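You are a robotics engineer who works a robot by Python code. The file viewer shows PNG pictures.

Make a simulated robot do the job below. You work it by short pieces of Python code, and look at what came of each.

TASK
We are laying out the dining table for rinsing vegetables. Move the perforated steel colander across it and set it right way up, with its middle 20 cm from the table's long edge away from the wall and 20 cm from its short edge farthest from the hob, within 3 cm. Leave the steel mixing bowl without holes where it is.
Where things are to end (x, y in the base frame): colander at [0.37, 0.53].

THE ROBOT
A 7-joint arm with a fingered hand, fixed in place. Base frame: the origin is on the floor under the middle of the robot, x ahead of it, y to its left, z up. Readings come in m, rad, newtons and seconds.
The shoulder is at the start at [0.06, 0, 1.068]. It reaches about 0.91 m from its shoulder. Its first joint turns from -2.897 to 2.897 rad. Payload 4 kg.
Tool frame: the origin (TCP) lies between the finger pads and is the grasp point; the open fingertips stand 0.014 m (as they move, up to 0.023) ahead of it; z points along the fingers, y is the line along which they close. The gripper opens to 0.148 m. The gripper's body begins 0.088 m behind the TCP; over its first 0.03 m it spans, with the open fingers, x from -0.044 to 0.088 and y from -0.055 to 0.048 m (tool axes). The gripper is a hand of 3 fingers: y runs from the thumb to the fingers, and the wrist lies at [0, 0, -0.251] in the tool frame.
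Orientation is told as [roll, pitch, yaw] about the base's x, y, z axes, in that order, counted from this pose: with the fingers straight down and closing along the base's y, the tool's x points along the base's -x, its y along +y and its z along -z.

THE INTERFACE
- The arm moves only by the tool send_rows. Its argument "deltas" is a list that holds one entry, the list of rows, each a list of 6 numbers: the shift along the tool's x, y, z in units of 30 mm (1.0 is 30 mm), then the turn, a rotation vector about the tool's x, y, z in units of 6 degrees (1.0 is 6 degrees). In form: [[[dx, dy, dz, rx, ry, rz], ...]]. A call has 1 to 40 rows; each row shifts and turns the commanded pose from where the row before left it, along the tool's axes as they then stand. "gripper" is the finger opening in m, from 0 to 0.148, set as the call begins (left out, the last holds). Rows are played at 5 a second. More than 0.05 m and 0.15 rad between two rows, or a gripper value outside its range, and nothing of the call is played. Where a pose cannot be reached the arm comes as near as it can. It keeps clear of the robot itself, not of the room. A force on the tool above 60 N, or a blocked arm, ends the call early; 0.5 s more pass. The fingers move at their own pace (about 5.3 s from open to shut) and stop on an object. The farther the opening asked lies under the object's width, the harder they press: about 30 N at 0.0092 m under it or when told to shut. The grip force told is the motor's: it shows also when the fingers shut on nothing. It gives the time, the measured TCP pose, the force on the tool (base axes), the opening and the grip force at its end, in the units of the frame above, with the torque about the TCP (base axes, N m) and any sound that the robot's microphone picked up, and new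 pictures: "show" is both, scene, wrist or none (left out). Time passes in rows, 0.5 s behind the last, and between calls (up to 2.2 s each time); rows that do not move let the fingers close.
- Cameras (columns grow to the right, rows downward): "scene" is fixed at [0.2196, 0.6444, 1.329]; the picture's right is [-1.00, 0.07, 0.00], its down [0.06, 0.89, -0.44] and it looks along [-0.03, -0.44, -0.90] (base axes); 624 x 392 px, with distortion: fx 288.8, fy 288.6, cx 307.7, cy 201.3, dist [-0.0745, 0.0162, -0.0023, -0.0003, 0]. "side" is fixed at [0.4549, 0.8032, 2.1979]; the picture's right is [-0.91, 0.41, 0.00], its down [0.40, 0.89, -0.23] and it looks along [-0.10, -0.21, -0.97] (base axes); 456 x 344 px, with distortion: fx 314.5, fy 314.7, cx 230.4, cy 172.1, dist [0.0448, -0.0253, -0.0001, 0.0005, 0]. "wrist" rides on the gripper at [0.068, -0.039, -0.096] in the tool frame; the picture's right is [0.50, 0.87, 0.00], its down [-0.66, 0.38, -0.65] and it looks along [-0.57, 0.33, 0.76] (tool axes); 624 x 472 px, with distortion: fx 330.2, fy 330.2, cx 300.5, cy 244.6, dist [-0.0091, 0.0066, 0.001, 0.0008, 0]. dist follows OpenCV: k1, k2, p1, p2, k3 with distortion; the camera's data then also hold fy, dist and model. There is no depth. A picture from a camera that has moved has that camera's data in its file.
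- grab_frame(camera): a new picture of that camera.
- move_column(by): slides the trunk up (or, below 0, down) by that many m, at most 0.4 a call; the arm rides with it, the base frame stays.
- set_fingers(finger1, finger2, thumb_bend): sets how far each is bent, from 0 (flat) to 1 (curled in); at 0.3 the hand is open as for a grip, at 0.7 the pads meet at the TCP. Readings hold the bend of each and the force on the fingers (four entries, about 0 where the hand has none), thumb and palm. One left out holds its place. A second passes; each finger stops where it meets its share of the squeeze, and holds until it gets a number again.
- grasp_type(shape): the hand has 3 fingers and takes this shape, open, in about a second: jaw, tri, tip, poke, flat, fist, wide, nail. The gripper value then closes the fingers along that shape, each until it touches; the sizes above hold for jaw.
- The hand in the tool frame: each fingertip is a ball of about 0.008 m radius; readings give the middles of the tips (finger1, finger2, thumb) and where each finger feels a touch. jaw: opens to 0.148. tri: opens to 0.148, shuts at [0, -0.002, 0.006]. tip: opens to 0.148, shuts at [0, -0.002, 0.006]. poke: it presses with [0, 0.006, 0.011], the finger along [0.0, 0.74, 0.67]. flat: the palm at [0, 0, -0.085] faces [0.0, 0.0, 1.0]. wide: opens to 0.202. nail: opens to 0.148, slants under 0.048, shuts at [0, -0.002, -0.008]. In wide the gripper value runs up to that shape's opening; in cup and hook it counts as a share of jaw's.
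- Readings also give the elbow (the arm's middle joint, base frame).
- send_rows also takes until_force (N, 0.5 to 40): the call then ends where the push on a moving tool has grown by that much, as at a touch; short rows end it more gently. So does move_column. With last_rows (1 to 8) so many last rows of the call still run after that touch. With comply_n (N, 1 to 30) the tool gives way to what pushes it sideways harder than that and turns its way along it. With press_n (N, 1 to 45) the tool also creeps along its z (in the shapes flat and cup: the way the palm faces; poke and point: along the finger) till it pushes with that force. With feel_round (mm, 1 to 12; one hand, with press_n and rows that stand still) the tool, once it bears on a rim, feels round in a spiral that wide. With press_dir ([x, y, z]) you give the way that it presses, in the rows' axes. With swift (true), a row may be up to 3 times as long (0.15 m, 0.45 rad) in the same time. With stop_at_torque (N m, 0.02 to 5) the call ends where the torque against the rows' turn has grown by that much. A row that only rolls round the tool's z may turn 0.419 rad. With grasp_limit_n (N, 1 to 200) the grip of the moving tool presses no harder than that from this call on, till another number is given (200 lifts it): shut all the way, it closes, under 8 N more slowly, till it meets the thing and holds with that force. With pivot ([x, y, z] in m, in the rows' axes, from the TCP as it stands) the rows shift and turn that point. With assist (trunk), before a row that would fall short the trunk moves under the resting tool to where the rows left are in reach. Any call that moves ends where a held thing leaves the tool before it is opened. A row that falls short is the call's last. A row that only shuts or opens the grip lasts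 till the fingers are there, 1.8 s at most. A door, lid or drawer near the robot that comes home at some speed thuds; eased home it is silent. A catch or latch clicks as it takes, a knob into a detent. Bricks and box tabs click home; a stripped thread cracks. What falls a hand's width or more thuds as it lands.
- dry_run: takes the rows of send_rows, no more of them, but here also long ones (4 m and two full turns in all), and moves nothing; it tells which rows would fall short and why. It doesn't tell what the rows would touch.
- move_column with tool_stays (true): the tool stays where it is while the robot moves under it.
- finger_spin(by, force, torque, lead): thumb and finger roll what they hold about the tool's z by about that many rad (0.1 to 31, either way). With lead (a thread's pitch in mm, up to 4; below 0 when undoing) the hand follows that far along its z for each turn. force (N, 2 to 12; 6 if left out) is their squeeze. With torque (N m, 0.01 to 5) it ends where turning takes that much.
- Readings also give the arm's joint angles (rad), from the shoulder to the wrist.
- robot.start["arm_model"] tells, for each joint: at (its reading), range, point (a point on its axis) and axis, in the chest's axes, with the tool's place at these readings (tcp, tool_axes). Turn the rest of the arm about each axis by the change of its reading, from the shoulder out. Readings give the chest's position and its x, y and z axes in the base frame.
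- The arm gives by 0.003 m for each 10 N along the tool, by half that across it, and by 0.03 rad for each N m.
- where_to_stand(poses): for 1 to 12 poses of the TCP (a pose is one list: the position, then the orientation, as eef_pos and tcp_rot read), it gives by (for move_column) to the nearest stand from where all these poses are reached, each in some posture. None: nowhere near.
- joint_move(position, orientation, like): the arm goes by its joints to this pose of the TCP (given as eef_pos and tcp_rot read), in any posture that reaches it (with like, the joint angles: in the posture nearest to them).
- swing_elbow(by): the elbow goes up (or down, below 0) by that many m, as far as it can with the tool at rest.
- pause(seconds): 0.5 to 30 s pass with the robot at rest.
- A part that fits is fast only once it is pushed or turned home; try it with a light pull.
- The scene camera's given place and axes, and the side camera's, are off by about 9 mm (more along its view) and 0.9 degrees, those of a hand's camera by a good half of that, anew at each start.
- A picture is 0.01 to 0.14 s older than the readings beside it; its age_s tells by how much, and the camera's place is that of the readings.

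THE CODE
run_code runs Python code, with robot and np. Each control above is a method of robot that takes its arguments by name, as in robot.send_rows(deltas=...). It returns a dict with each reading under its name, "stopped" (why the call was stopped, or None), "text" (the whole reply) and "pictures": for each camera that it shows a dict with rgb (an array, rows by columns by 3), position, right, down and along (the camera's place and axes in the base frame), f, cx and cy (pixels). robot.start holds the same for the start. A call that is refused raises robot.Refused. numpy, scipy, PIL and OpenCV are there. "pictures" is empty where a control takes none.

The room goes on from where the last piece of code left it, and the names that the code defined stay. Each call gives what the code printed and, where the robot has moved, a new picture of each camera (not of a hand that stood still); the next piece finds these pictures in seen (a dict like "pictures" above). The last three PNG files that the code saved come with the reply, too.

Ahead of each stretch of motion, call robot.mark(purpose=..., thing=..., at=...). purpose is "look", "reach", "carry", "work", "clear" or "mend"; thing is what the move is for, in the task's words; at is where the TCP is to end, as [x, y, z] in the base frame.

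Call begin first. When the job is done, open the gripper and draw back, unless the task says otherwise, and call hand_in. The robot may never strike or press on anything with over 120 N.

Request:
begin()

```text
The code runs in /workdir/runs/start0.
clock: 0.0
eef_pos: [0.077, 0.3638, 1.0408]
tcp_rot: [0.001, 0.001, 0.001]
wrist_force: [-0.8, -0.2, 0.0]
moment: [-0.01, 0.01, -0.03]
grip_width: 0.1478
grip_force: 0.1
shape: jaw
bend: [0.3, 0.3, 0.3]
finger forces: [0.0, 0.0, 0.1, 0.0, 0.1, 0.1]
fingertips: [[0.0701, 0.041, 0.0057], [-0.0709, 0.0416, 0.0059], [0.0004, -0.0816, 0.0059]]
joint angles: [-1.496, 0.061, 0.026, 1.969, -0.002, 1.112, -0.049]
elbow: [0.0626, 0.0561, 1.4027]
trunk travel left (down, up): [-0.503, 0.087]
chest position: [-0.0002, -0.0003, 1.0678]
chest axes: [[1.0, 0.0002, 0.0], [-0.0002, 1.0, -0.0001], [0.0, 0.0001, 1.0]]
at 0 s; pictures: scene, wrist, side
```

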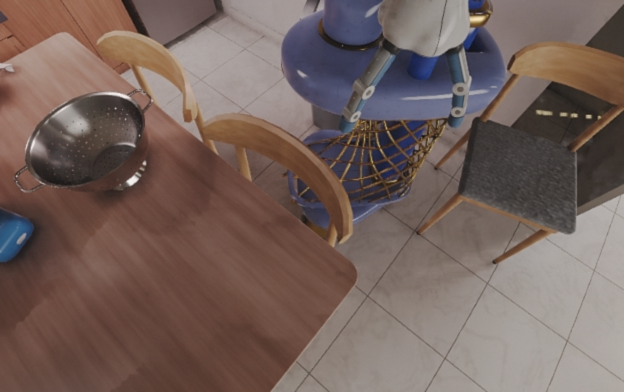

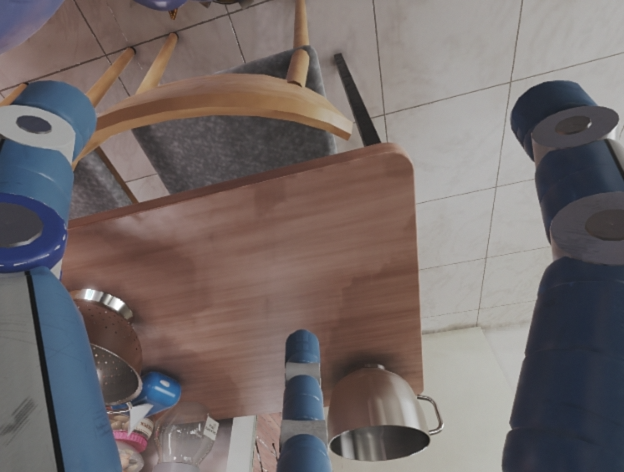

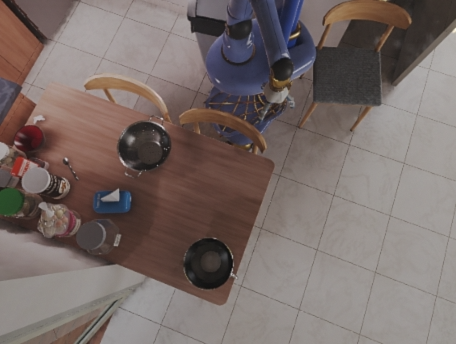

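```python
import cv2, json
from PIL import Image
S=robot.start
print({k:(v if k not in('pictures','text') else None) for k,v in S.items()})
for n,p in S['pictures'].items():
    print(n,{k:v for k,v in p.items() if k!='rgb'})
P0=S['pictures']
def crop(p,box,s,name):
    im=Image.fromarray(p['rgb'] if isinstance(p,dict) else p).crop(box)
    im=im.resize((im.width*s,im.height*s),Image.BICUBIC); im.save(name)
crop(P0['scene'],(0,70,180,220),6,'a.png')
crop(P0['side'],(0,70,290,320),4,'b.png')
crop(P0['wrist'],(40,260,480,472),3,'c.png')
```

```text
{'stopped': None, 'text': None, 'clock': 0.0, 'eef_pos': [0.077, 0.3638, 1.0408], 'tcp_rot': [0.001, 0.001, 0.001], 'wrist_force': [-0.8, -0.2, 0.0], 'moment': [-0.01, 0.01, -0.03], 'grip_width': 0.1478, 'grip_force': 0.1, 'shape': 'jaw', 'bend': [0.3, 0.3, 0.3], 'finger forces': [0.0, 0.0, 0.1, 0.0, 0.1, 0.1], 'fingertips': [[0.0701, 0.041, 0.0057], [-0.0709, 0.0416, 0.0059], [0.0004, -0.0816, 0.0059]], 'joint angles': [-1.496, 0.061, 0.026, 1.969, -0.002, 1.112, -0.049], 'elbow': [0.0626, 0.0561, 1.4027], 'trunk travel left (down, up)': [-0.503, 0.087], 'chest position': [-0.0002, -0.0003, 1.0678], 'chest axes': [[1.0, 0.0002, 0.0], [-0.0002, 1.0, -0.0001], [0.0, 0.0001, 1.0]], 'pictures': None, 'arm_model': {'at': [-1.49522, 0.06196, 0.02601, 1.96856, -0.00175, 1.11125, -0.04904], 'range': [[-2.86234, 2.86234], [-1.46608, 2.05949], [-2.56563, 2.56563], [0.03491, 2.56563], [-2.86234, 2.86234], [-2.00713, 2.00713], [-3.00197, 3.00197]], 'point': [[0.06, -0.0001, -0.1617], [0.0601, -0.0002, 0.0002], [0.0605, 0.0061, 0.101], [0.0634, 0.0569, 0.3339], [0.0688, 0.1658, 0.3207], [0.0784, 0.3626, 0.2232], [0.0784, 0.3626, 0.1532]], 'axis': [[0.0, 0.0001, -1.0], [-0.9971, 0.0755, 0.0001], [0.0047, 0.0615, 0.9981], [-0.9988, 0.0496, 0.0017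], [0.0437, 0.8952, -0.4435], [-0.9988, 0.0488, 0.0001], [-0.0001, 0.0, -1.0]], 'slides': [False, False, False, False, False, False, False], 'tcp': [0.0784, 0.3626, -0.0275], 'tool_axes': [[-1.0, -0.0003, 0.0001], [-0.0003, 1.0, 0.0], [-0.0001, 0.0, -1.0]]}}
scene {'position': array([0.2196, 0.6444, 1.329 ]), 'right': array([-0.9975,  0.0711,  0.    ]), 'down': array([ 0.0637,  0.8943, -0.4428]), 'along': array([-0.0315, -0.4417, -0.8966]), 'f': 288.8, 'cx': 307.7, 'cy': 201.3, 'fy': 288.6, 'dist': array([-0.0745,  0.0162, -0.0023, -0.0003,  0.    ]), 'model': 'radial', 'age_s': 0.031}
wrist {'position': array([0.011 , 0.3252, 1.1353]), 'right': array([-0.5006,  0.8657, -0.0014]), 'down': array([0.655 , 0.3798, 0.6533]), 'along': array([ 0.5661,  0.3261, -0.7571]), 'f': 330.2, 'cx': 300.5, 'cy': 244.6, 'fy': 330.2, 'dist': array([-0.0091,  0.0066,  0.001 ,  0.0008,  0.    ]), 'model': 'radial', 'age_s': 0.024}
side {'position': array([0.4549, 0.8032, 2.1979]), 'right': array([-0.9125,  0.409 ,  0.    ]), 'down': array([ 0.3978,  0.8875, -0.2325]), 'along': array([-0.0951, -0.2121, -0.9726]), 'f': 314.5, 'cx': 230.4, 'cy': 172.1, 'fy': 314.7, 'dist': array([ 0.0448, -0.0253, -0.0001,  0.0005,  0.    ]), 'model': 'radial', 'age_s': 0.034}
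at 0 s; pictures: a.png, b.png, c.png
```

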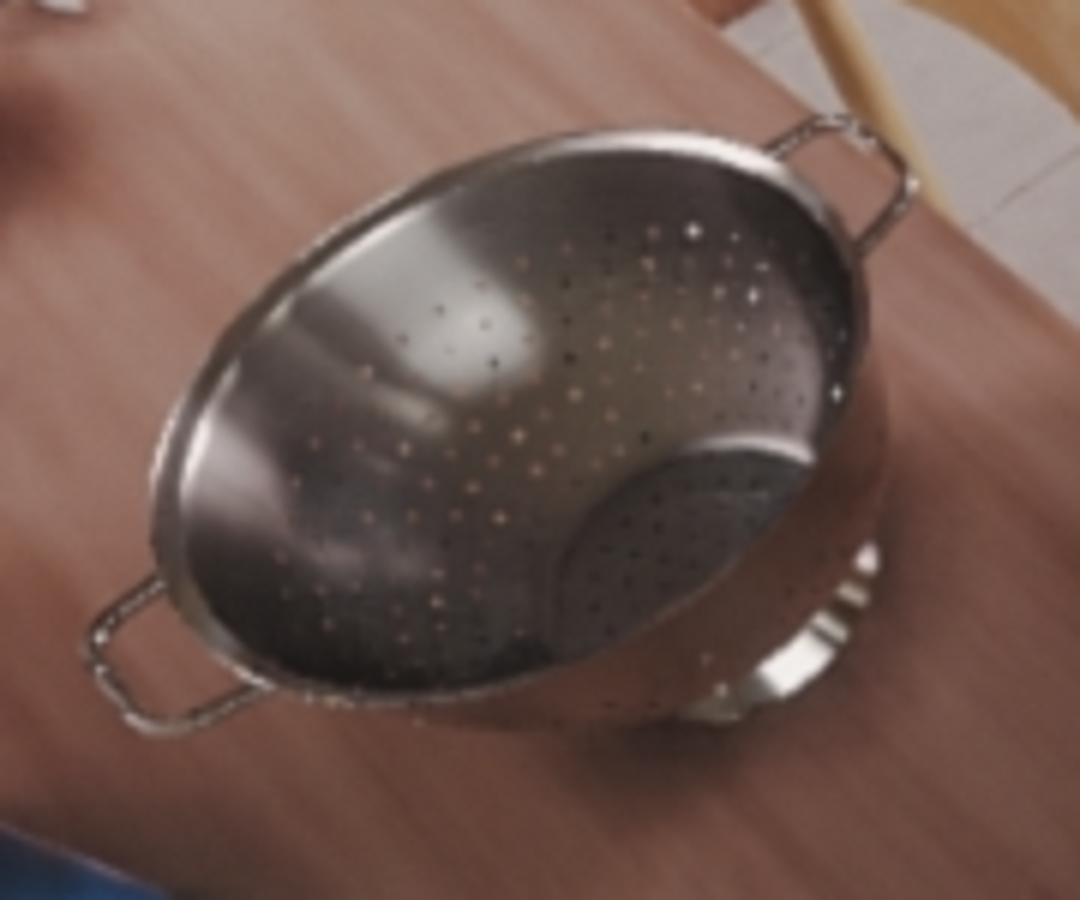

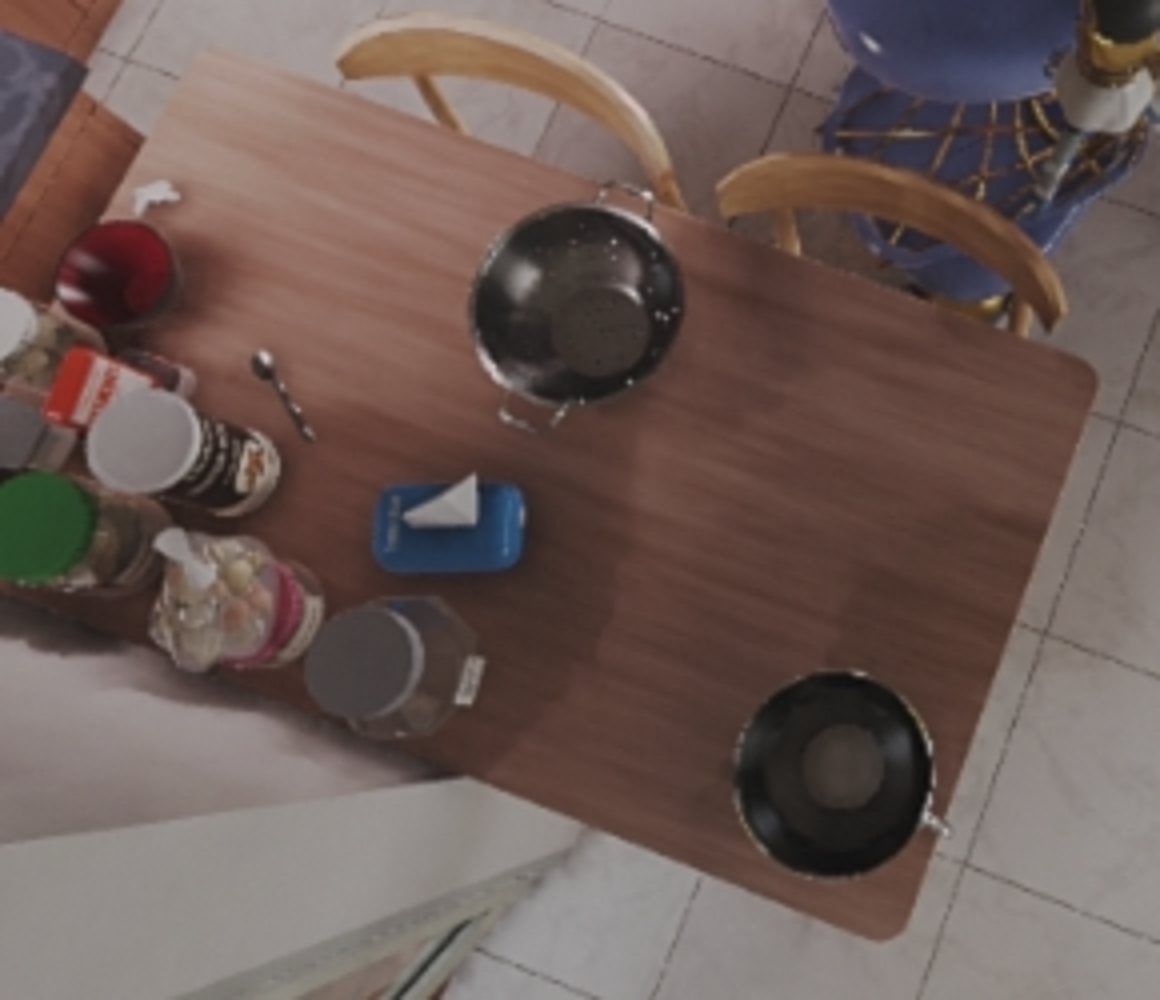

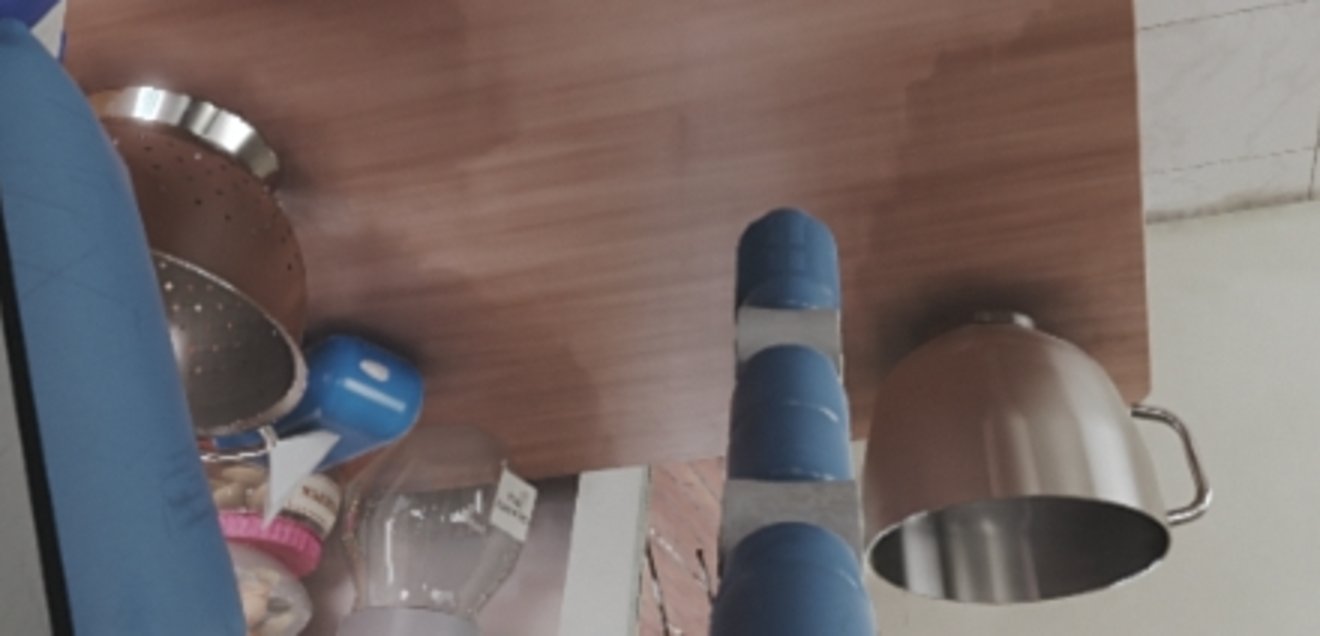

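```python
from scipy.optimize import least_squares
from scipy.spatial.transform import Rotation as Rot
def Kof(p): return np.array([[p['f'],0,p['cx']],[0,p['fy'],p['cy']],[0,0,1.]])
def Rof(p):
    R=np.array([p['right'],p['down'],p['along']]); u,s,vt=np.linalg.svd(R); return u@vt
def ray(p,uv):
    x=cv2.undistortPointsIter(np.array([[uv]],float),Kof(p),np.array(p['dist']),None,None,(3,100,1e-9))[0,0]
    d=Rof(p).T@np.array([x[0],x[1],1]); return d/np.linalg.norm(d)
def proj(p,X):
    X=np.atleast_2d(np.array(X,float)); Xc=(X-p['position'])@Rof(p).T
    return cv2.projectPoints(Xc,np.zeros(3),np.zeros(3),Kof(p),np.array(p['dist']))[0][:,0]
def onz(p,uv,z):
    d=ray(p,uv); return p['position']+d*(z-p['position'][2])/d[2]
def tri(*obs):
    A=np.zeros((3,3));b=np.zeros(3)
    for p,uv in obs:
        d=ray(p,uv);M=np.eye(3)-np.outer(d,d);A+=M;b+=M@p['position']
    X=np.linalg.solve(A,b)
    return X.round(4),[ (proj(p,X)[0]-uv).round(1) for p,uv in obs]
sc,sd,wr=P0['scene'],P0['side'],P0['wrist']
print('corner',tri((sc,(356,274)),(sd,(273.5,163)),(wr,(405,150))))
print('corner',tri((sc,(356,274)),(wr,(405,150))))
print('corner far',tri((sc,(63,31)),(sd,(52.5,82))))
# rim
rs=np.array([(640,128),(760,147),(830,205),(868,290),(858,370),(815,460),(740,563),(650,632),(560,668),(470,698),(380,708),(280,695),(200,650),(155,570),(150,480),(195,375),(280,277),(400,190),(520,145)])/6+[0,70]-0.5+0.5/6
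rd=np.array([(580,201),(640,215),(678,260),(686,305),(672,352),(625,392),(570,406),(515,392),(480,355),(469,310),(482,260),(520,220)])/4+[0,70]-0.5+0.5/4
def res(x):
    r=[]
    for p,pts in((sc,rs),(sd,rd)):
        for uv in pts:
            X=onz(p,uv,x[2]); r.append(np.hypot(*(X[:2]-x[:2]))-x[3])
    return r
o=least_squares(res,[.65,.3,.85,.12]);print(o.x,np.round(o.fun,4))
for z in(.82,.84,.86,.88,.9):
  for p,pts in((sc,rs),(sd,rd)):
    X=np.array([onz(p,uv,z) for uv in pts])
    q=least_squares(lambda x:np.hypot(X[:,0]-x[0],X[:,1]-x[1])-x[2],[.6,.3,.1]);print(z,q.x.round(4),np.abs(q.fun).max().round(4))
print('h1',tri((sc,(875/6,70+135/6)),(sd,(628/4,70+187/4))))
print('h2',tri((sc,(112/6,70+695/6)),(sd,(525/4,70+427/4))))
```

```text
corner (array([0.1069, 0.5286, 0.7397]), [array([2.9, 0.9]), array([-0.3,  0.1]), array([-3.5,  1.7])])
corner (array([0.1076, 0.5286, 0.7387]), [array([2.4, 1.1]), array([-4.1,  1.8])])
corner far (array([ 0.9188, -0.2557,  0.8074]), [array([ 0.2, -0.3]), array([-0.1,  0.2])])
[0.61898396 0.26561535 0.91080932 0.115668  ] [-0.0014 -0.0006 -0.0029 -0.0017 -0.0023 -0.0024  0.0022  0.0033  0.0004
  0.0015  0.0017  0.0022  0.0022  0.0011  0.0015  0.0003 -0.0009  0.0003
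 -0.0012  0.0027  0.0036  0.0007 -0.0001 -0.     -0.0043 -0.0041 -0.0023
 -0.0017 -0.0007  0.0011  0.0021]
0.82 [0.707  0.1855 0.1408] 0.003
0.82 [0.6289 0.2245 0.1236] 0.0016
0.84 [0.6878 0.2035 0.1353] 0.0029
0.84 [0.6264 0.2329 0.1218] 0.0016
0.86 [0.6687 0.2215 0.1297] 0.0028
0.86 [0.6239 0.2413 0.12  ] 0.0016
0.88 [0.6495 0.2396 0.1242] 0.0026
0.88 [0.6213 0.2497 0.1183] 0.0016
0.9 [0.6304 0.2576 0.1187] 0.0025
0.9 [0.6188 0.2581 0.1165] 0.0015
h1 (array([0.5208, 0.1633, 0.9088]), [array([ 0.1, -0.2]), array([-0. ,  0.1])])
h2 (array([0.7157, 0.3711, 0.9088]), [array([ 0.1, -0.3]), array([0. , 0.1])])
at 0 s; pictures: none, as the robot has not moved
```

```python
def enh(p,g=0.75):
    a=p['rgb'].astype(float)/255; a=a/np.percentile(a,99.5); return (np.clip(a,0,1)**g*255).astype(np.uint8)
crop(enh(sc),(0,0,624,392),3,'a.png')
crop(enh(sd),(0,0,456,344),4,'b.png')
crop(enh(wr),(0,0,624,472),3,'c.png')
```

```text
at 0 s; pictures: a.png, b.png, c.png
```

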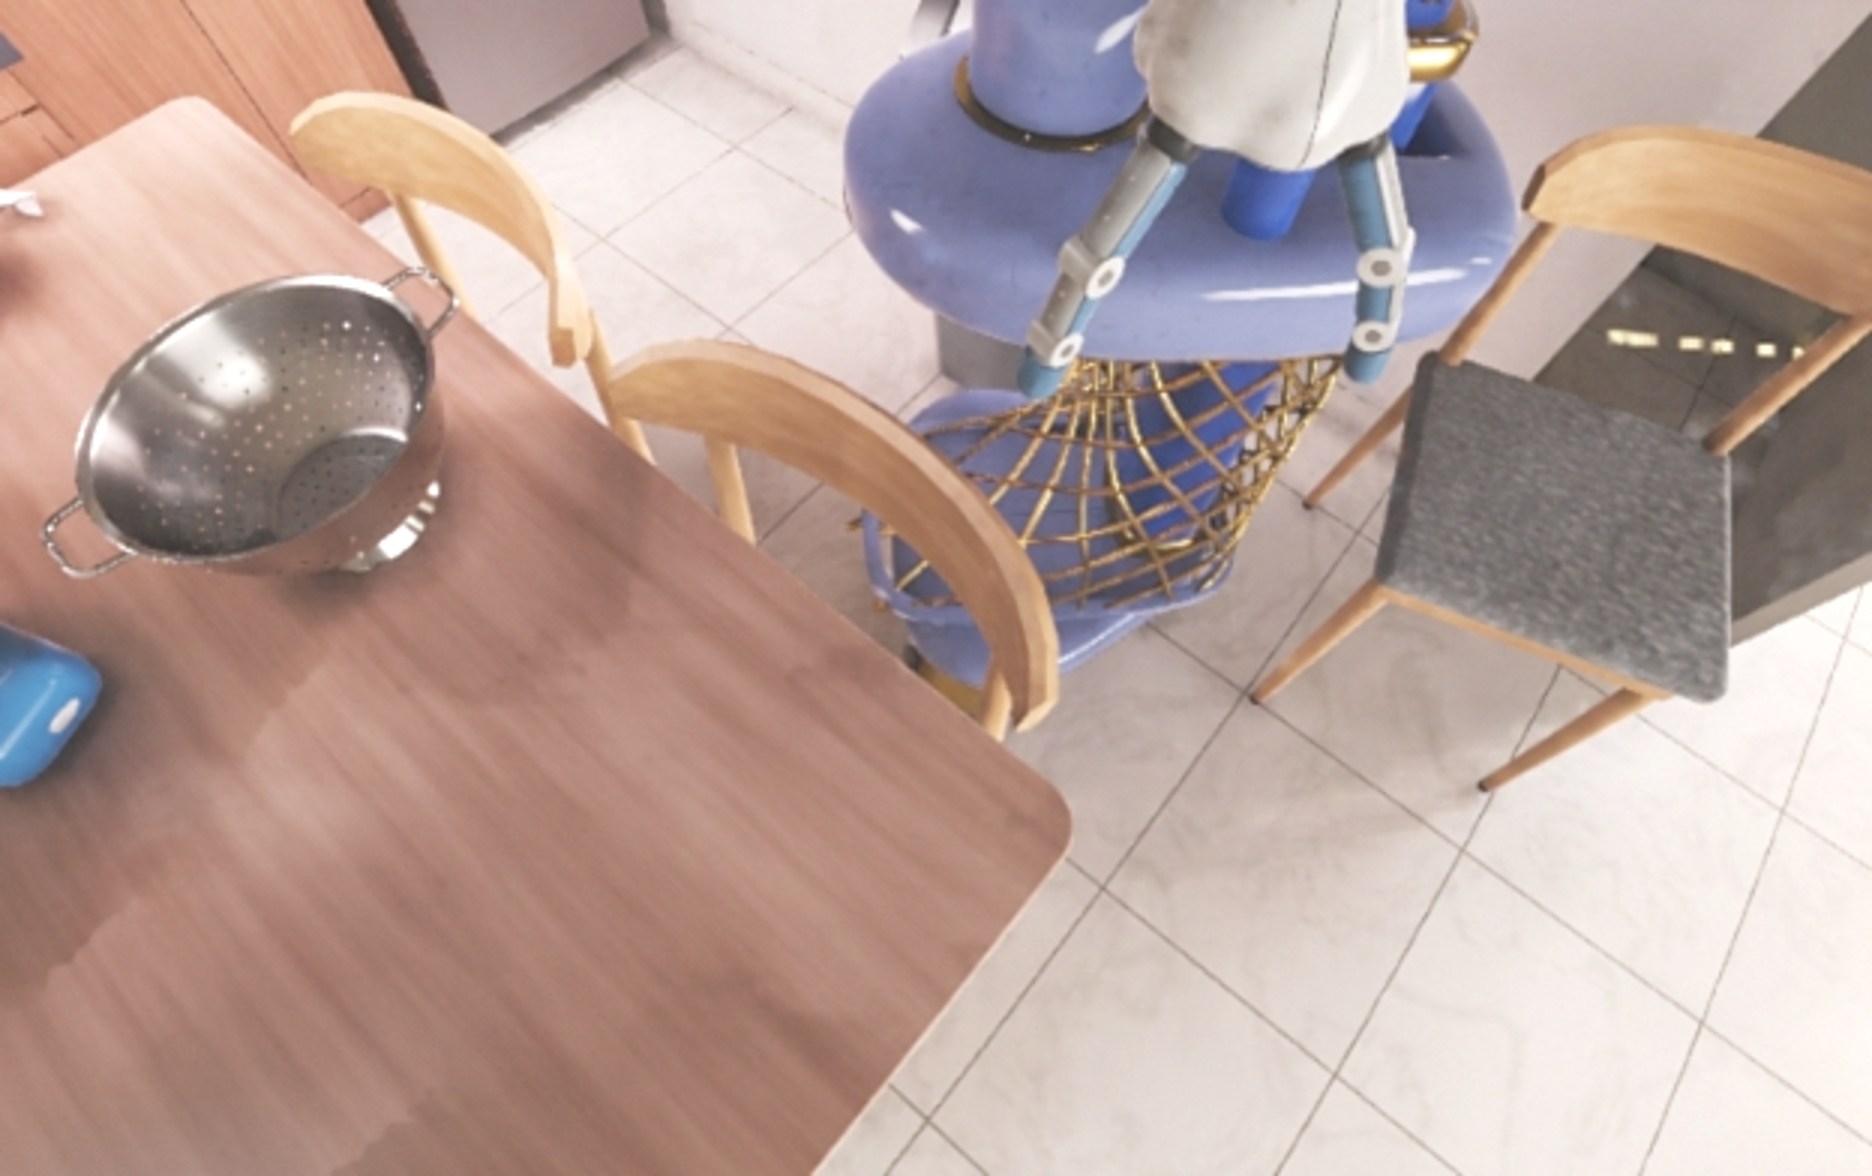

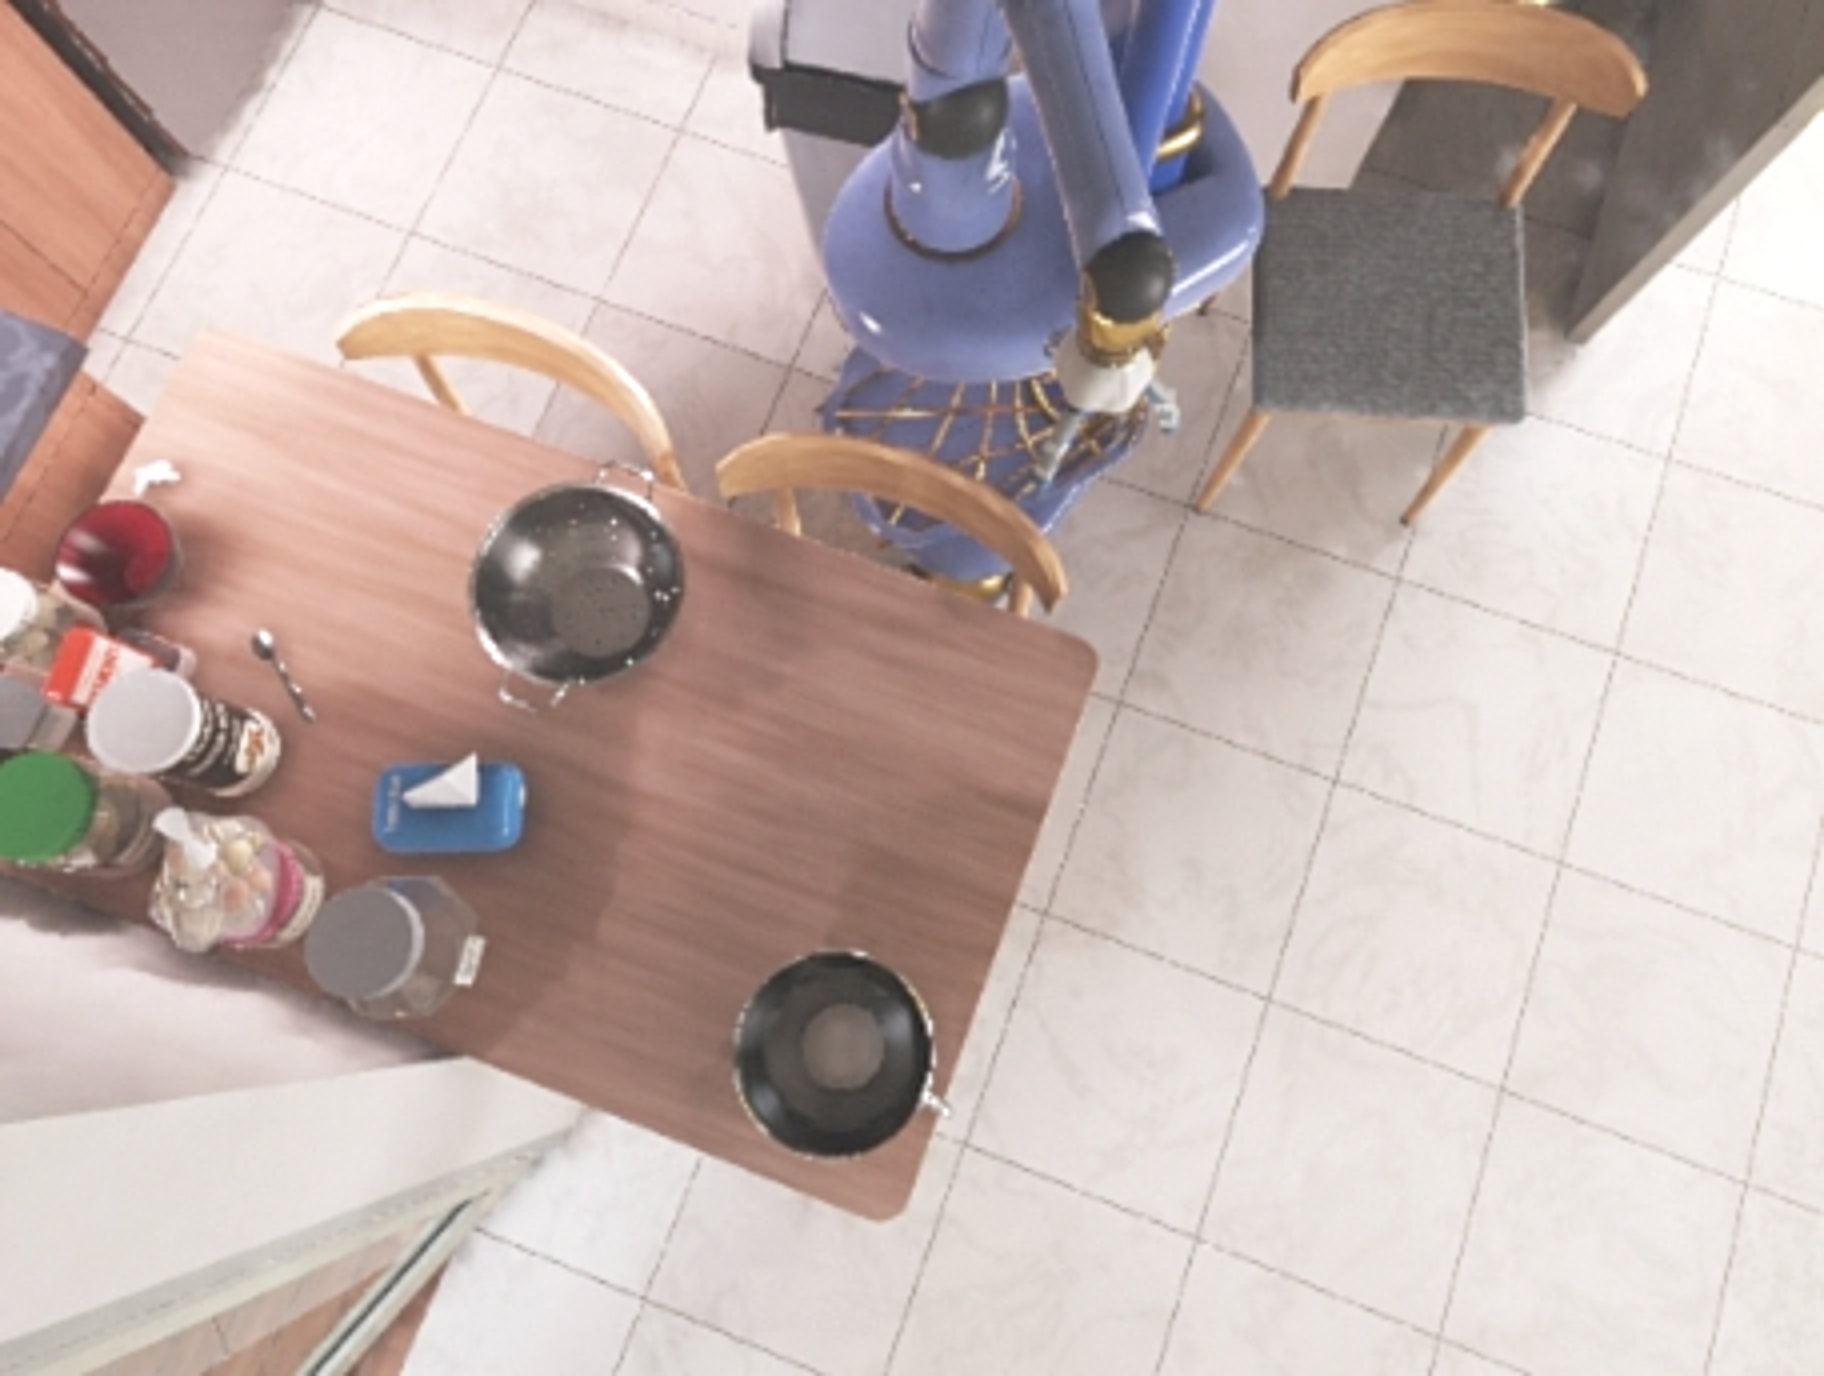

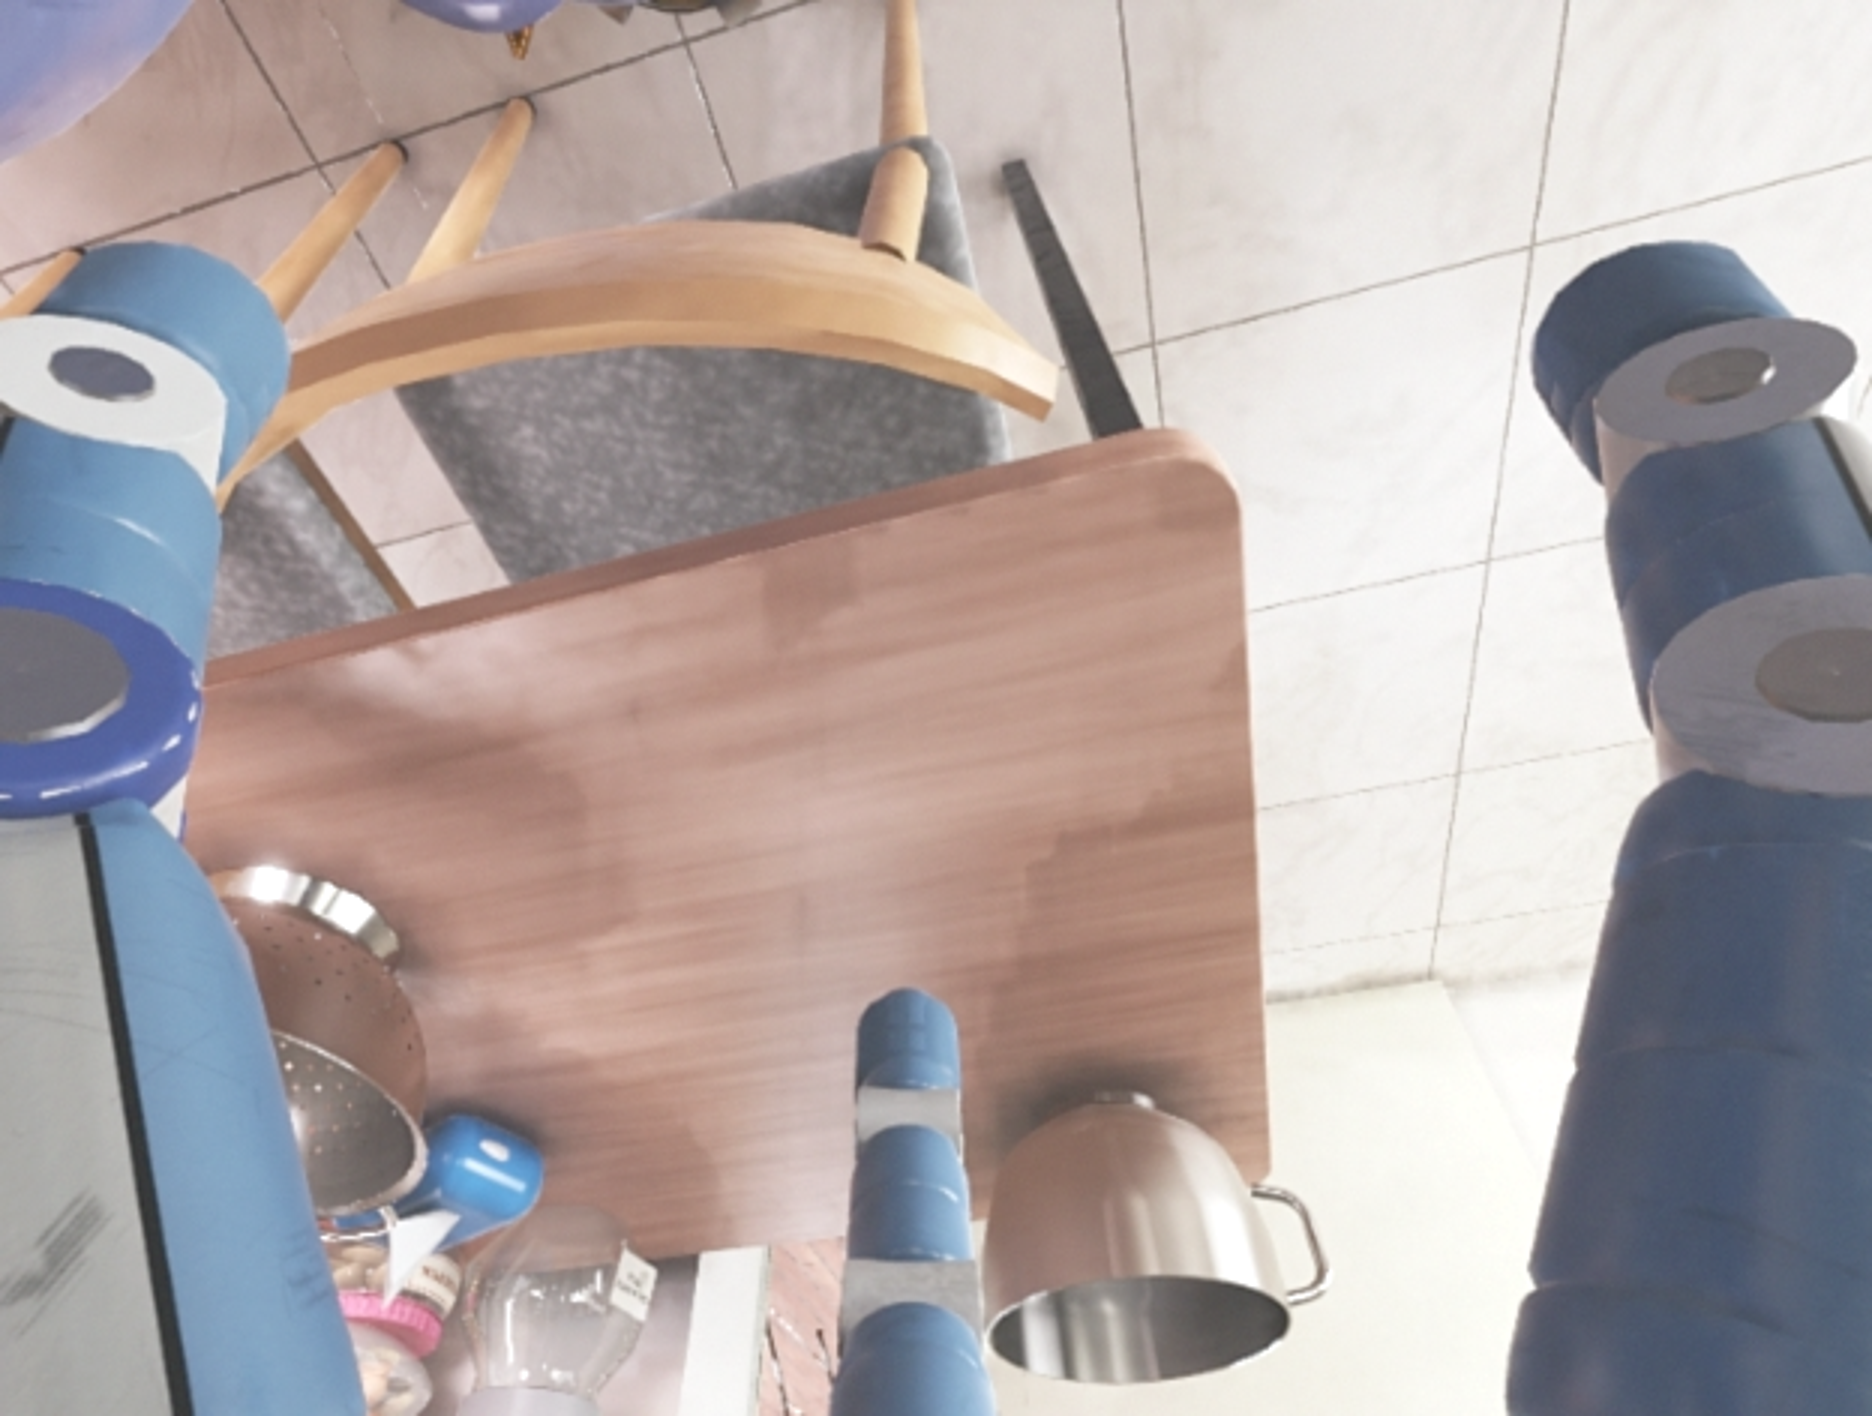

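```python
def px(l,s,o=(0,0)): return (np.array(l,float)+0.5)/s-0.5+np.array(o)
Fl={'sc':px([(1103,888),(1463,850),(1336,1075),(1702,1027),(1784,811),(928,1120),(1247,692),(603,238),(733,147),(730,328)],3),
'sd':px([(1118,700),(1338,780),(1562,864),(1797,948),(1045,913),(1269,1000),(1503,1090),(1747,1185),(966,1146),(1198,1240),(1399,577),(1617,653),(1670,459),(1186,505),(643,1298),(414,233),(598,298),(680,130),(497,68),(222,167)],4),
'wr':px([(1155,344),(1532,245),(1488,561),(1458,773),(1440,928),(686,41),(318,164)],3)}
cams={'sc':sc,'sd':sd,'wr':wr}
for k in Fl:
    print(k,np.array([onz(cams[k],uv,0)[:2] for uv in Fl[k]]).round(3).tolist())
```

```text
sc [[-0.059, 0.478], [-0.629, 0.473], [-0.347, 0.761], [-0.91, 0.76], [-1.197, 0.467], [0.223, 0.766], [-0.346, 0.188], [0.819, -0.966], [0.54, -1.255], [0.526, -0.671]]
sd [[-0.071, 0.484], [-0.359, 0.77], [-0.637, 1.054], [-0.921, 1.334], [0.21, 0.769], [-0.073, 1.053], [-0.356, 1.335], [-0.638, 1.618], [0.491, 1.056], [0.209, 1.337], [-0.638, 0.486], [-0.92, 0.769], [-1.201, 0.489], [-0.349, 0.202], [1.056, 1.051], [0.77, -0.914], [0.495, -0.641], [0.213, -0.919], [0.496, -1.198], [1.065, -1.201]]
wr [[0.211, 0.769], [-0.071, 1.048], [0.212, 1.329], [0.492, 1.606], [0.771, 1.892], [0.212, 0.202], [0.495, -0.083]]
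at 0 s; pictures: none, as the robot has not moved
```

```python
def adj(p,x):
    q=dict(p); R=Rot.from_rotvec(x[3:6]).as_matrix()
    q['position']=p['position']+x[:3]
    for k in('right','down','along'): q[k]=R@p[k]
    return q
g0=np.array([0.211,0.769]);a0=np.pi/4
idx={}
for k in Fl:
    X=np.array([onz(cams[k],uv,0)[:2] for uv in Fl[k]])-g0
    idx[k]=np.round(np.c_[X@[np.cos(a0),np.sin(a0)],X@[-np.sin(a0),np.cos(a0)]]/0.4)
Long={'sc':px([(250,135),(340,210),(520,357),(690,497),(800,582),(900,658),(1030,765)],3),'sd':px([(260,343),(400,392),(540,441),(850,553),(1050,628)],4),'wr':px([(300,665),(520,611),(760,553),(1000,492),(1120,463)],3)}
Short={'sc':px([(1050,870),(950,1000),(880,1090),(820,1167)],3),'sd':px([(1090,695),(1050,815),(1000,958),(920,1180)],4),'wr':px([(1241,540),(1250,700),(1258,850),(1268,1100)],3)}
Far={'sd':px([(600,1110),(700,1150),(850,1211)],4),'wr':px([(680,1257),(800,1241)],3)}
Hob={'sc':px([(30,178),(150,111)],3),'sd':px([(185,355),(125,462)],4)}
Rim={'sc':rs,'sd':rd,'wr':px([(160,254),(215,275),(265,308),(298,350),(306,385),(285,415),(240,432)],3,(40,260))}
tips=[np.array([0.077+0.0709,0.3638+0.0416,1.0408-0.0059]),np.array([0.077-0.0701,0.3638+0.041,1.0408-0.0057])]
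print([proj(sc,t)*3+1 for t in tips],[proj(sd,t)*4+1.5 for t in tips])
def res(x,ret=False):
    C={k:adj(cams[k],x[6*i:6*i+6]) for i,k in enumerate(cams)}
    if ret: return C
    r=[]
    for i,s in enumerate((1,1,.55)):
        r+=list(x[6*i:6*i+3]/(.006*s))+list(x[6*i+3:6*i+6]/(.009*s))
    gx,gy,ga,gs,tx,ty,ta,tz,W,L,cx,cy,cz,cr=x[18:]
    e1=np.array([np.cos(ga),np.sin(ga),0]);e2=np.array([-np.sin(ga),np.cos(ga),0])
    for k in Fl:
        X=np.array([gx,gy,0])+gs*(idx[k][:,:1]*e1+idx[k][:,1:]*e2)
        r+=list(((proj(C[k],X)-Fl[k])/0.6).ravel())
    u=np.array([np.cos(ta),np.sin(ta),0]);v=np.array([np.sin(ta),-np.cos(ta),0])
    for D,n,o in((Long,u,0),(Short,v,0),(Far,u,W),(Hob,v,L)):
        for k in D:
            for uv in D[k]:
                X=onz(C[k],uv,tz); r.append(((X-[tx,ty,tz])@n-o)/(np.linalg.norm(X-C[k]['position'])/300))
    for k in Rim:
        for uv in Rim[k]:
            X=onz(C[k],uv,cz); r.append((np.hypot(X[0]-cx,X[1]-cy)-cr)/(np.linalg.norm(X-C[k]['position'])/300))
    return np.array(r)
x0=np.r_[np.zeros(18),g0,a0,.4,.09,.53,a0,.76,.8,1.2,.62,.26,.9,.116]
o=least_squares(res,x0,loss='soft_l1');print(o.x[:18].reshape(3,6).round(4),o.x[18:].round(4));print(o.fun.round(1))
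print(np.sqrt(np.diag(np.linalg.inv(o.jac.T@o.jac)))[18:].round(4))
C=res(o.x,True);XF=o.x
tx,ty,ta,tz=o.x[22:26]
print('target',np.array([tx,ty])+.2*np.array([np.cos(ta),np.sin(ta)])+.2*np.array([np.sin(ta),-np.cos(ta)]))
print('h1',tri((C['sc'],(875/6,70+135/6)),(C['sd'],(628/4,70+187/4))))
print('h2',tri((C['sc'],(112/6,70+695/6)),(C['sd'],(525/4,70+427/4))))
print('chair',tri((C['sc'],px((1055,700),3)),(C['sd'],px((1066,596),4)),(C['wr'],px((1052,402),3))))
print('tissue',tri((C['sd'],px((475,753),4)),(C['wr'],px((388,1305),3))),tri((C['sd'],px((475,807),4)),(C['wr'],px((458,1214),3))))
```

```text
[array([[1050.63876586,  400.43778636]]), array([[1363.52476595,  384.33348615]])] [array([[1041.99988418,  482.40905998]]), array([[1169.89540814,  427.27787299]])]
[[-0.0042 -0.0045 -0.0127  0.0094  0.0051 -0.0086]
 [ 0.0013  0.0038  0.005  -0.001  -0.0012 -0.0008]
 [ 0.0007  0.0001 -0.0004  0.0048 -0.0013  0.0014]] [0.2132 0.7732 0.7864 0.4001 0.092  0.5291 0.7894 0.7524 0.6938 1.2033
 0.6251 0.2494 0.8768 0.1191]
[-0.7 -0.8 -2.1  1.   0.6 -1.   0.2  0.6  0.8 -0.1 -0.1 -0.1  0.2  0.
 -0.1  1.  -0.3  0.3  0.2 -0.1  0.   0.  -0.3 -0.   0.3 -2.1 -0.1  0.3
 -0.1  0.1 -0.9  0.6  0.1  0.6  1.9 -0.4  0.  -0.2  0.7  1.  -0.8  0.4
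 -0.1 -0.5  0.2  0.   0.2  0.5  0.1  0.   0.1  0.1  0.2 -0.3 -0.4 -0.4
 -0.2 -0.2 -0.1  0.5  0.1 -0.  -0.2 -0.4  1.3  0.5  0.4  1.2 -1.8 -0.3
  0.2  0.5 -0.1 -0.3 -0.2 -0.7  1.1 -0.3 -0.8 -0.5  0.3  0.2  0.3 -0.2
  0.6  0.5 -1.4 -0.2 -0.4 -0.2  0.5  0.5 -0.8 -0.4 -0.1  0.8  0.1 -0.9
  0.2  0.5  0.2 -0.1  0.   0.9  0.1  0.2  0.4 -0.3 -0.3  0.5  0.3  0.1
 -0.2 -0.  -0.6 -0.6 -0.2  0.  -0.2 -0.2  0.5  0.1  0.1  0.1  0.5 -0.8
  0.   0.3 -0.2 -0.3  0.1  0.8 -0.1  0.2 -0.4 -1.   0.7  1.  -0.6 -0.1
  0.   0.3  0.5  0.   0.2 -0.2 -0.6  0.  -0.2  0.2  0.3 -0.1 -0.1  0.2
 -0.5 -0.4 -0.  -0.  -0.   0.1  0.2 -1.1  0.6  0.4 -0.6  0.   0.4 -0.3]
[0.0041 0.004  0.0042 0.001  0.0031 0.0033 0.0048 0.0029 0.0039 0.0059
 0.0041 0.0039 0.0029 0.0009]
target [0.37487537 0.53025215]
h1 (array([0.5237, 0.1427, 0.8725]), [array([-0.6,  0.7]), array([ 0.1, -0.4])])
h2 (array([0.7257, 0.3581, 0.875 ]), [array([-0.3,  0.7]), array([-0. , -0.3])])
chair (array([0.1123, 0.4538, 0.7649]), [array([-1.7,  0.7]), array([ 0. , -0.7]), array([ 2.3, -0.8])])
tissue (array([0.7883, 0.3881, 0.8914]), [array([-0., -0.]), array([ 0.1, -0. ])]) (array([0.8294, 0.4184, 0.8114]), [array([-0.2, -0.3]), array([ 0.8, -0.2])])
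at 0 s; pictures: none, as the robot has not moved
```

```python
cx,cy,cz,cr=XF[28:32]
# silhouette rays -> upper bound on the radius at each height
sil={'sc':px([(886,400),(888,450),(880,500),(860,550),(820,603),(770,655),(700,700),(620,724),(540,731),(450,724)],6,(0,70)),
     'wr':px([(110,118),(170,125),(220,148),(265,185),(292,230),(305,280),(305,325)],3,(40,260))}
zs=np.arange(.76,.88,.01)
print(zs.round(2))
for k in sil:
    M=np.array([[np.hypot(*(onz(C[k],uv,z)[:2]-[cx,cy])) for z in zs] for uv in sil[k]])
    print(k,M.min(0).round(3))
for k,pts in(('sc',px([(880,560),(850,640),(790,695),(720,724)],6,(0,70))),('wr',px([(140,87),(200,98),(250,125),(279,160)],3,(40,260)))):
    print('foot',[np.hypot(*(onz(C[k],uv,tz)[:2]-[cx,cy])).round(3) for uv in pts])
def Rtool(rpy): return Rot.from_euler('xyz',rpy).as_matrix()@np.diag([-1.,1,-1])
def rows_from(poses,p0,R0):
    rows=[]
    for p,R in poses:
        rows.append(list(R0.T@(p-p0)/0.03)+list(Rot.from_matrix(R0.T@R).as_rotvec()/np.radians(6)));p0,R0=p,R
    return [[[float(v) for v in r] for r in rows]]
a=np.radians(22)
print(robot.where_to_stand(poses=[[.625,.15,.84,a,0,0],[.625,.12,.95,a,0,0],[.372,.43,.84,a,0,0],[.372,.43,.9,a,0,0]])['text'])
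```

```text
[0.76 0.77 0.78 0.79 0.8  0.81 0.82 0.83 0.84 0.85 0.86 0.87]
sc [0.047 0.056 0.065 0.074 0.083 0.092 0.097 0.102 0.106 0.11  0.116 0.122]
wr [0.036 0.05  0.065 0.077 0.085 0.093 0.099 0.103 0.107 0.109 0.114 0.123]
foot [np.float64(0.063), np.float64(0.062), np.float64(0.061), np.float64(0.061)]
foot [np.float64(0.06), np.float64(0.06), np.float64(0.059), np.float64(0.06)]
by: 0.0
at 0 s; pictures: scene, wrist, side
```

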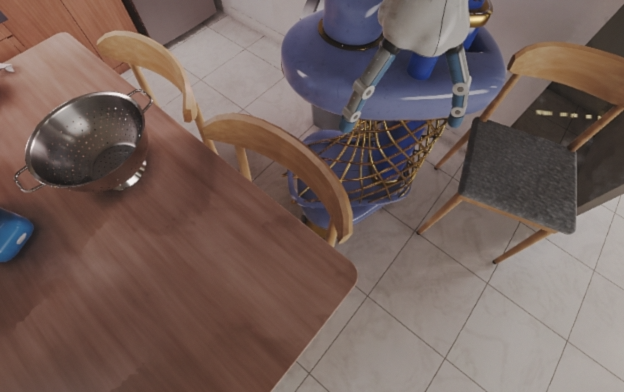

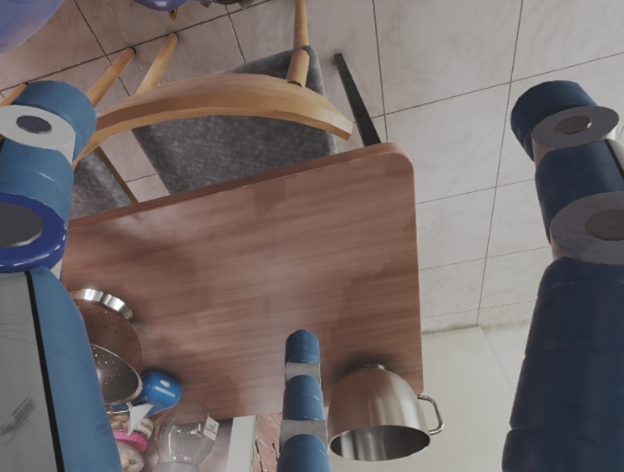

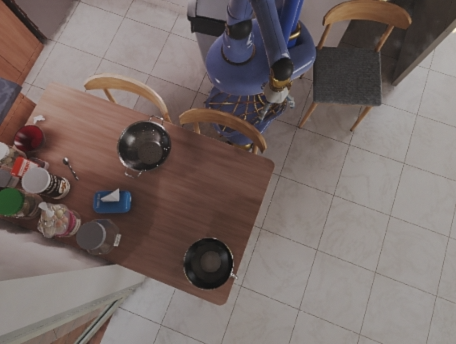

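```python
from scipy.spatial.transform import Slerp
def path(ctrl,R0,R1,n):
    from math import comb
    ctrl=np.array(ctrl,float);m=len(ctrl)-1
    t=np.linspace(0,1,400)[:,None]
    B=sum(comb(m,i)*t**i*(1-t)**(m-i)*ctrl[i] for i in range(m+1))
    s=np.r_[0,np.cumsum(np.linalg.norm(np.diff(B,axis=0),axis=1))];s/=s[-1]
    u=np.arange(1,n+1)/n;u=3*u**2-2*u**3
    sl=Slerp([0,1],Rot.from_matrix([R0,R1]))
    return [(np.array([np.interp(v,s,B[:,j]) for j in range(3)]),sl(min(v,1)).as_matrix()) for v in u]
def show(r):
    for k in('stopped','clock','eef_pos','tcp_rot','wrist_force','moment','grip_width','grip_force','finger forces','fingertips','joint angles','elbow'): print(k,r.get(k))
Rg=Rtool([np.radians(20),0,0])
pinch=np.array([cx,cy-0.1045,0.835]); G=pinch-Rg@[0,-0.003,0.006]
H=G-Rg[:,2]*0.10+Rg[:,1]*0.004
p0=np.array(S['eef_pos']);R0=Rtool(S['tcp_rot'])
ps=path([p0,[.40,.25,1.04],H-Rg[:,2]*0.08+[-0.02,0.02,0],H],R0,Rg,22)
rows=rows_from(ps,p0,R0)
print(G,H,max(np.linalg.norm(r[:3]) for r in rows[0])*.03)
print(np.array([p for p,_ in ps]).round(3))
d=robot.dry_run(deltas=rows);print(d['text'])
```

```text
[0.62512007 0.14568017 0.84166422] [0.62512007 0.11523693 0.93700156] 0.04278267704181577
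[[0.081 0.363 1.041]
 [0.091 0.359 1.041]
 [0.107 0.353 1.041]
 [0.129 0.345 1.04 ]
 [0.155 0.335 1.04 ]
 [0.184 0.323 1.039]
 [0.218 0.31  1.038]
 [0.253 0.295 1.037]
 [0.29  0.279 1.035]
 [0.328 0.261 1.033]
 [0.367 0.243 1.029]
 [0.405 0.224 1.025]
 [0.443 0.205 1.02 ]
 [0.478 0.187 1.014]
 [0.512 0.169 1.007]
 [0.542 0.153 0.998]
 [0.569 0.139 0.988]
 [0.592 0.127 0.976]
 [0.609 0.119 0.963]
 [0.619 0.116 0.95 ]
 [0.624 0.115 0.941]
 [0.625 0.115 0.937]]
every row is in reach
fingertips at the last pose, as now bent (base frame): [[0.556, 0.154, 0.945], [0.698, 0.154, 0.945], [0.627, 0.039, 0.903]]
at 0 s; pictures: scene, wrist, side
```

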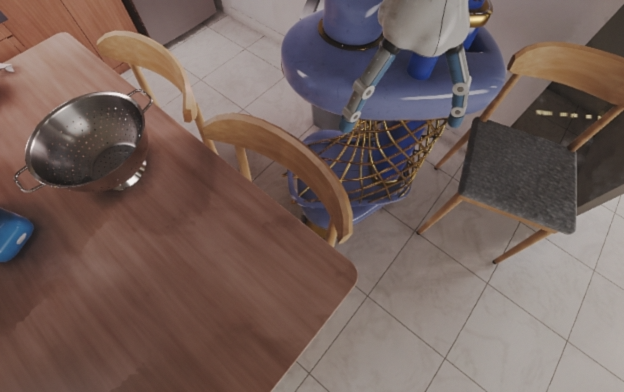

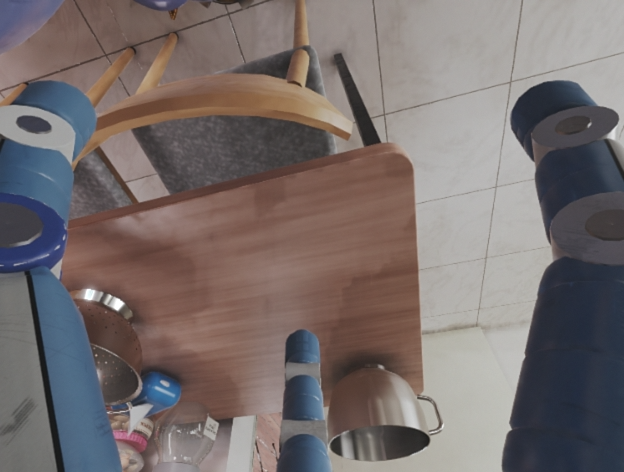

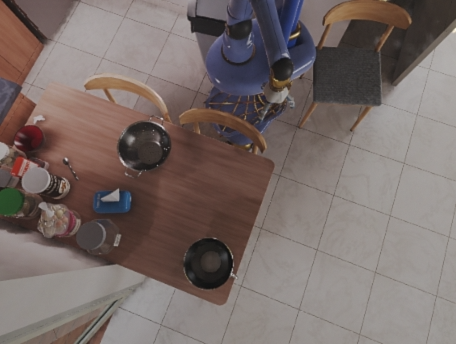

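```python
H=G-Rg[:,2]*0.095+Rg[:,1]*0.022
ps=path([p0,[.40,.25,1.04],H+[-0.02,0.0,0.075],H],R0,Rg,22)
rows=rows_from(ps,p0,R0)
robot.mark(purpose="reach",thing="perforated steel colander",at=[float(v) for v in G])
r=robot.send_rows(deltas=rows,gripper=0.075);show(r);print(H)
cmd=(H,Rg)
```

```text
stopped None
clock 4.8
eef_pos [0.6251, 0.1331, 0.9374]
tcp_rot [0.345, 0.003, 0.002]
wrist_force [0.3, 0.5, -0.1]
moment [0.0, -0.02, 0.02]
grip_width 0.0749
grip_force 0.1
finger forces [0.0, 0.0, 0.0, 0.0, 0.0, 0.0]
fingertips [[0.0396, 0.0217, 0.0068], [-0.0389, 0.023, 0.0056], [0.0004, -0.0462, 0.0059]]
joint angles [-0.319, 0.812, -0.41, 1.248, 0.689, 1.211, -1.824]
elbow [0.3198, 0.0687, 1.2756]
[0.62512007 0.1338615  0.93845946]
at 5 s; pictures: scene, wrist, side
```

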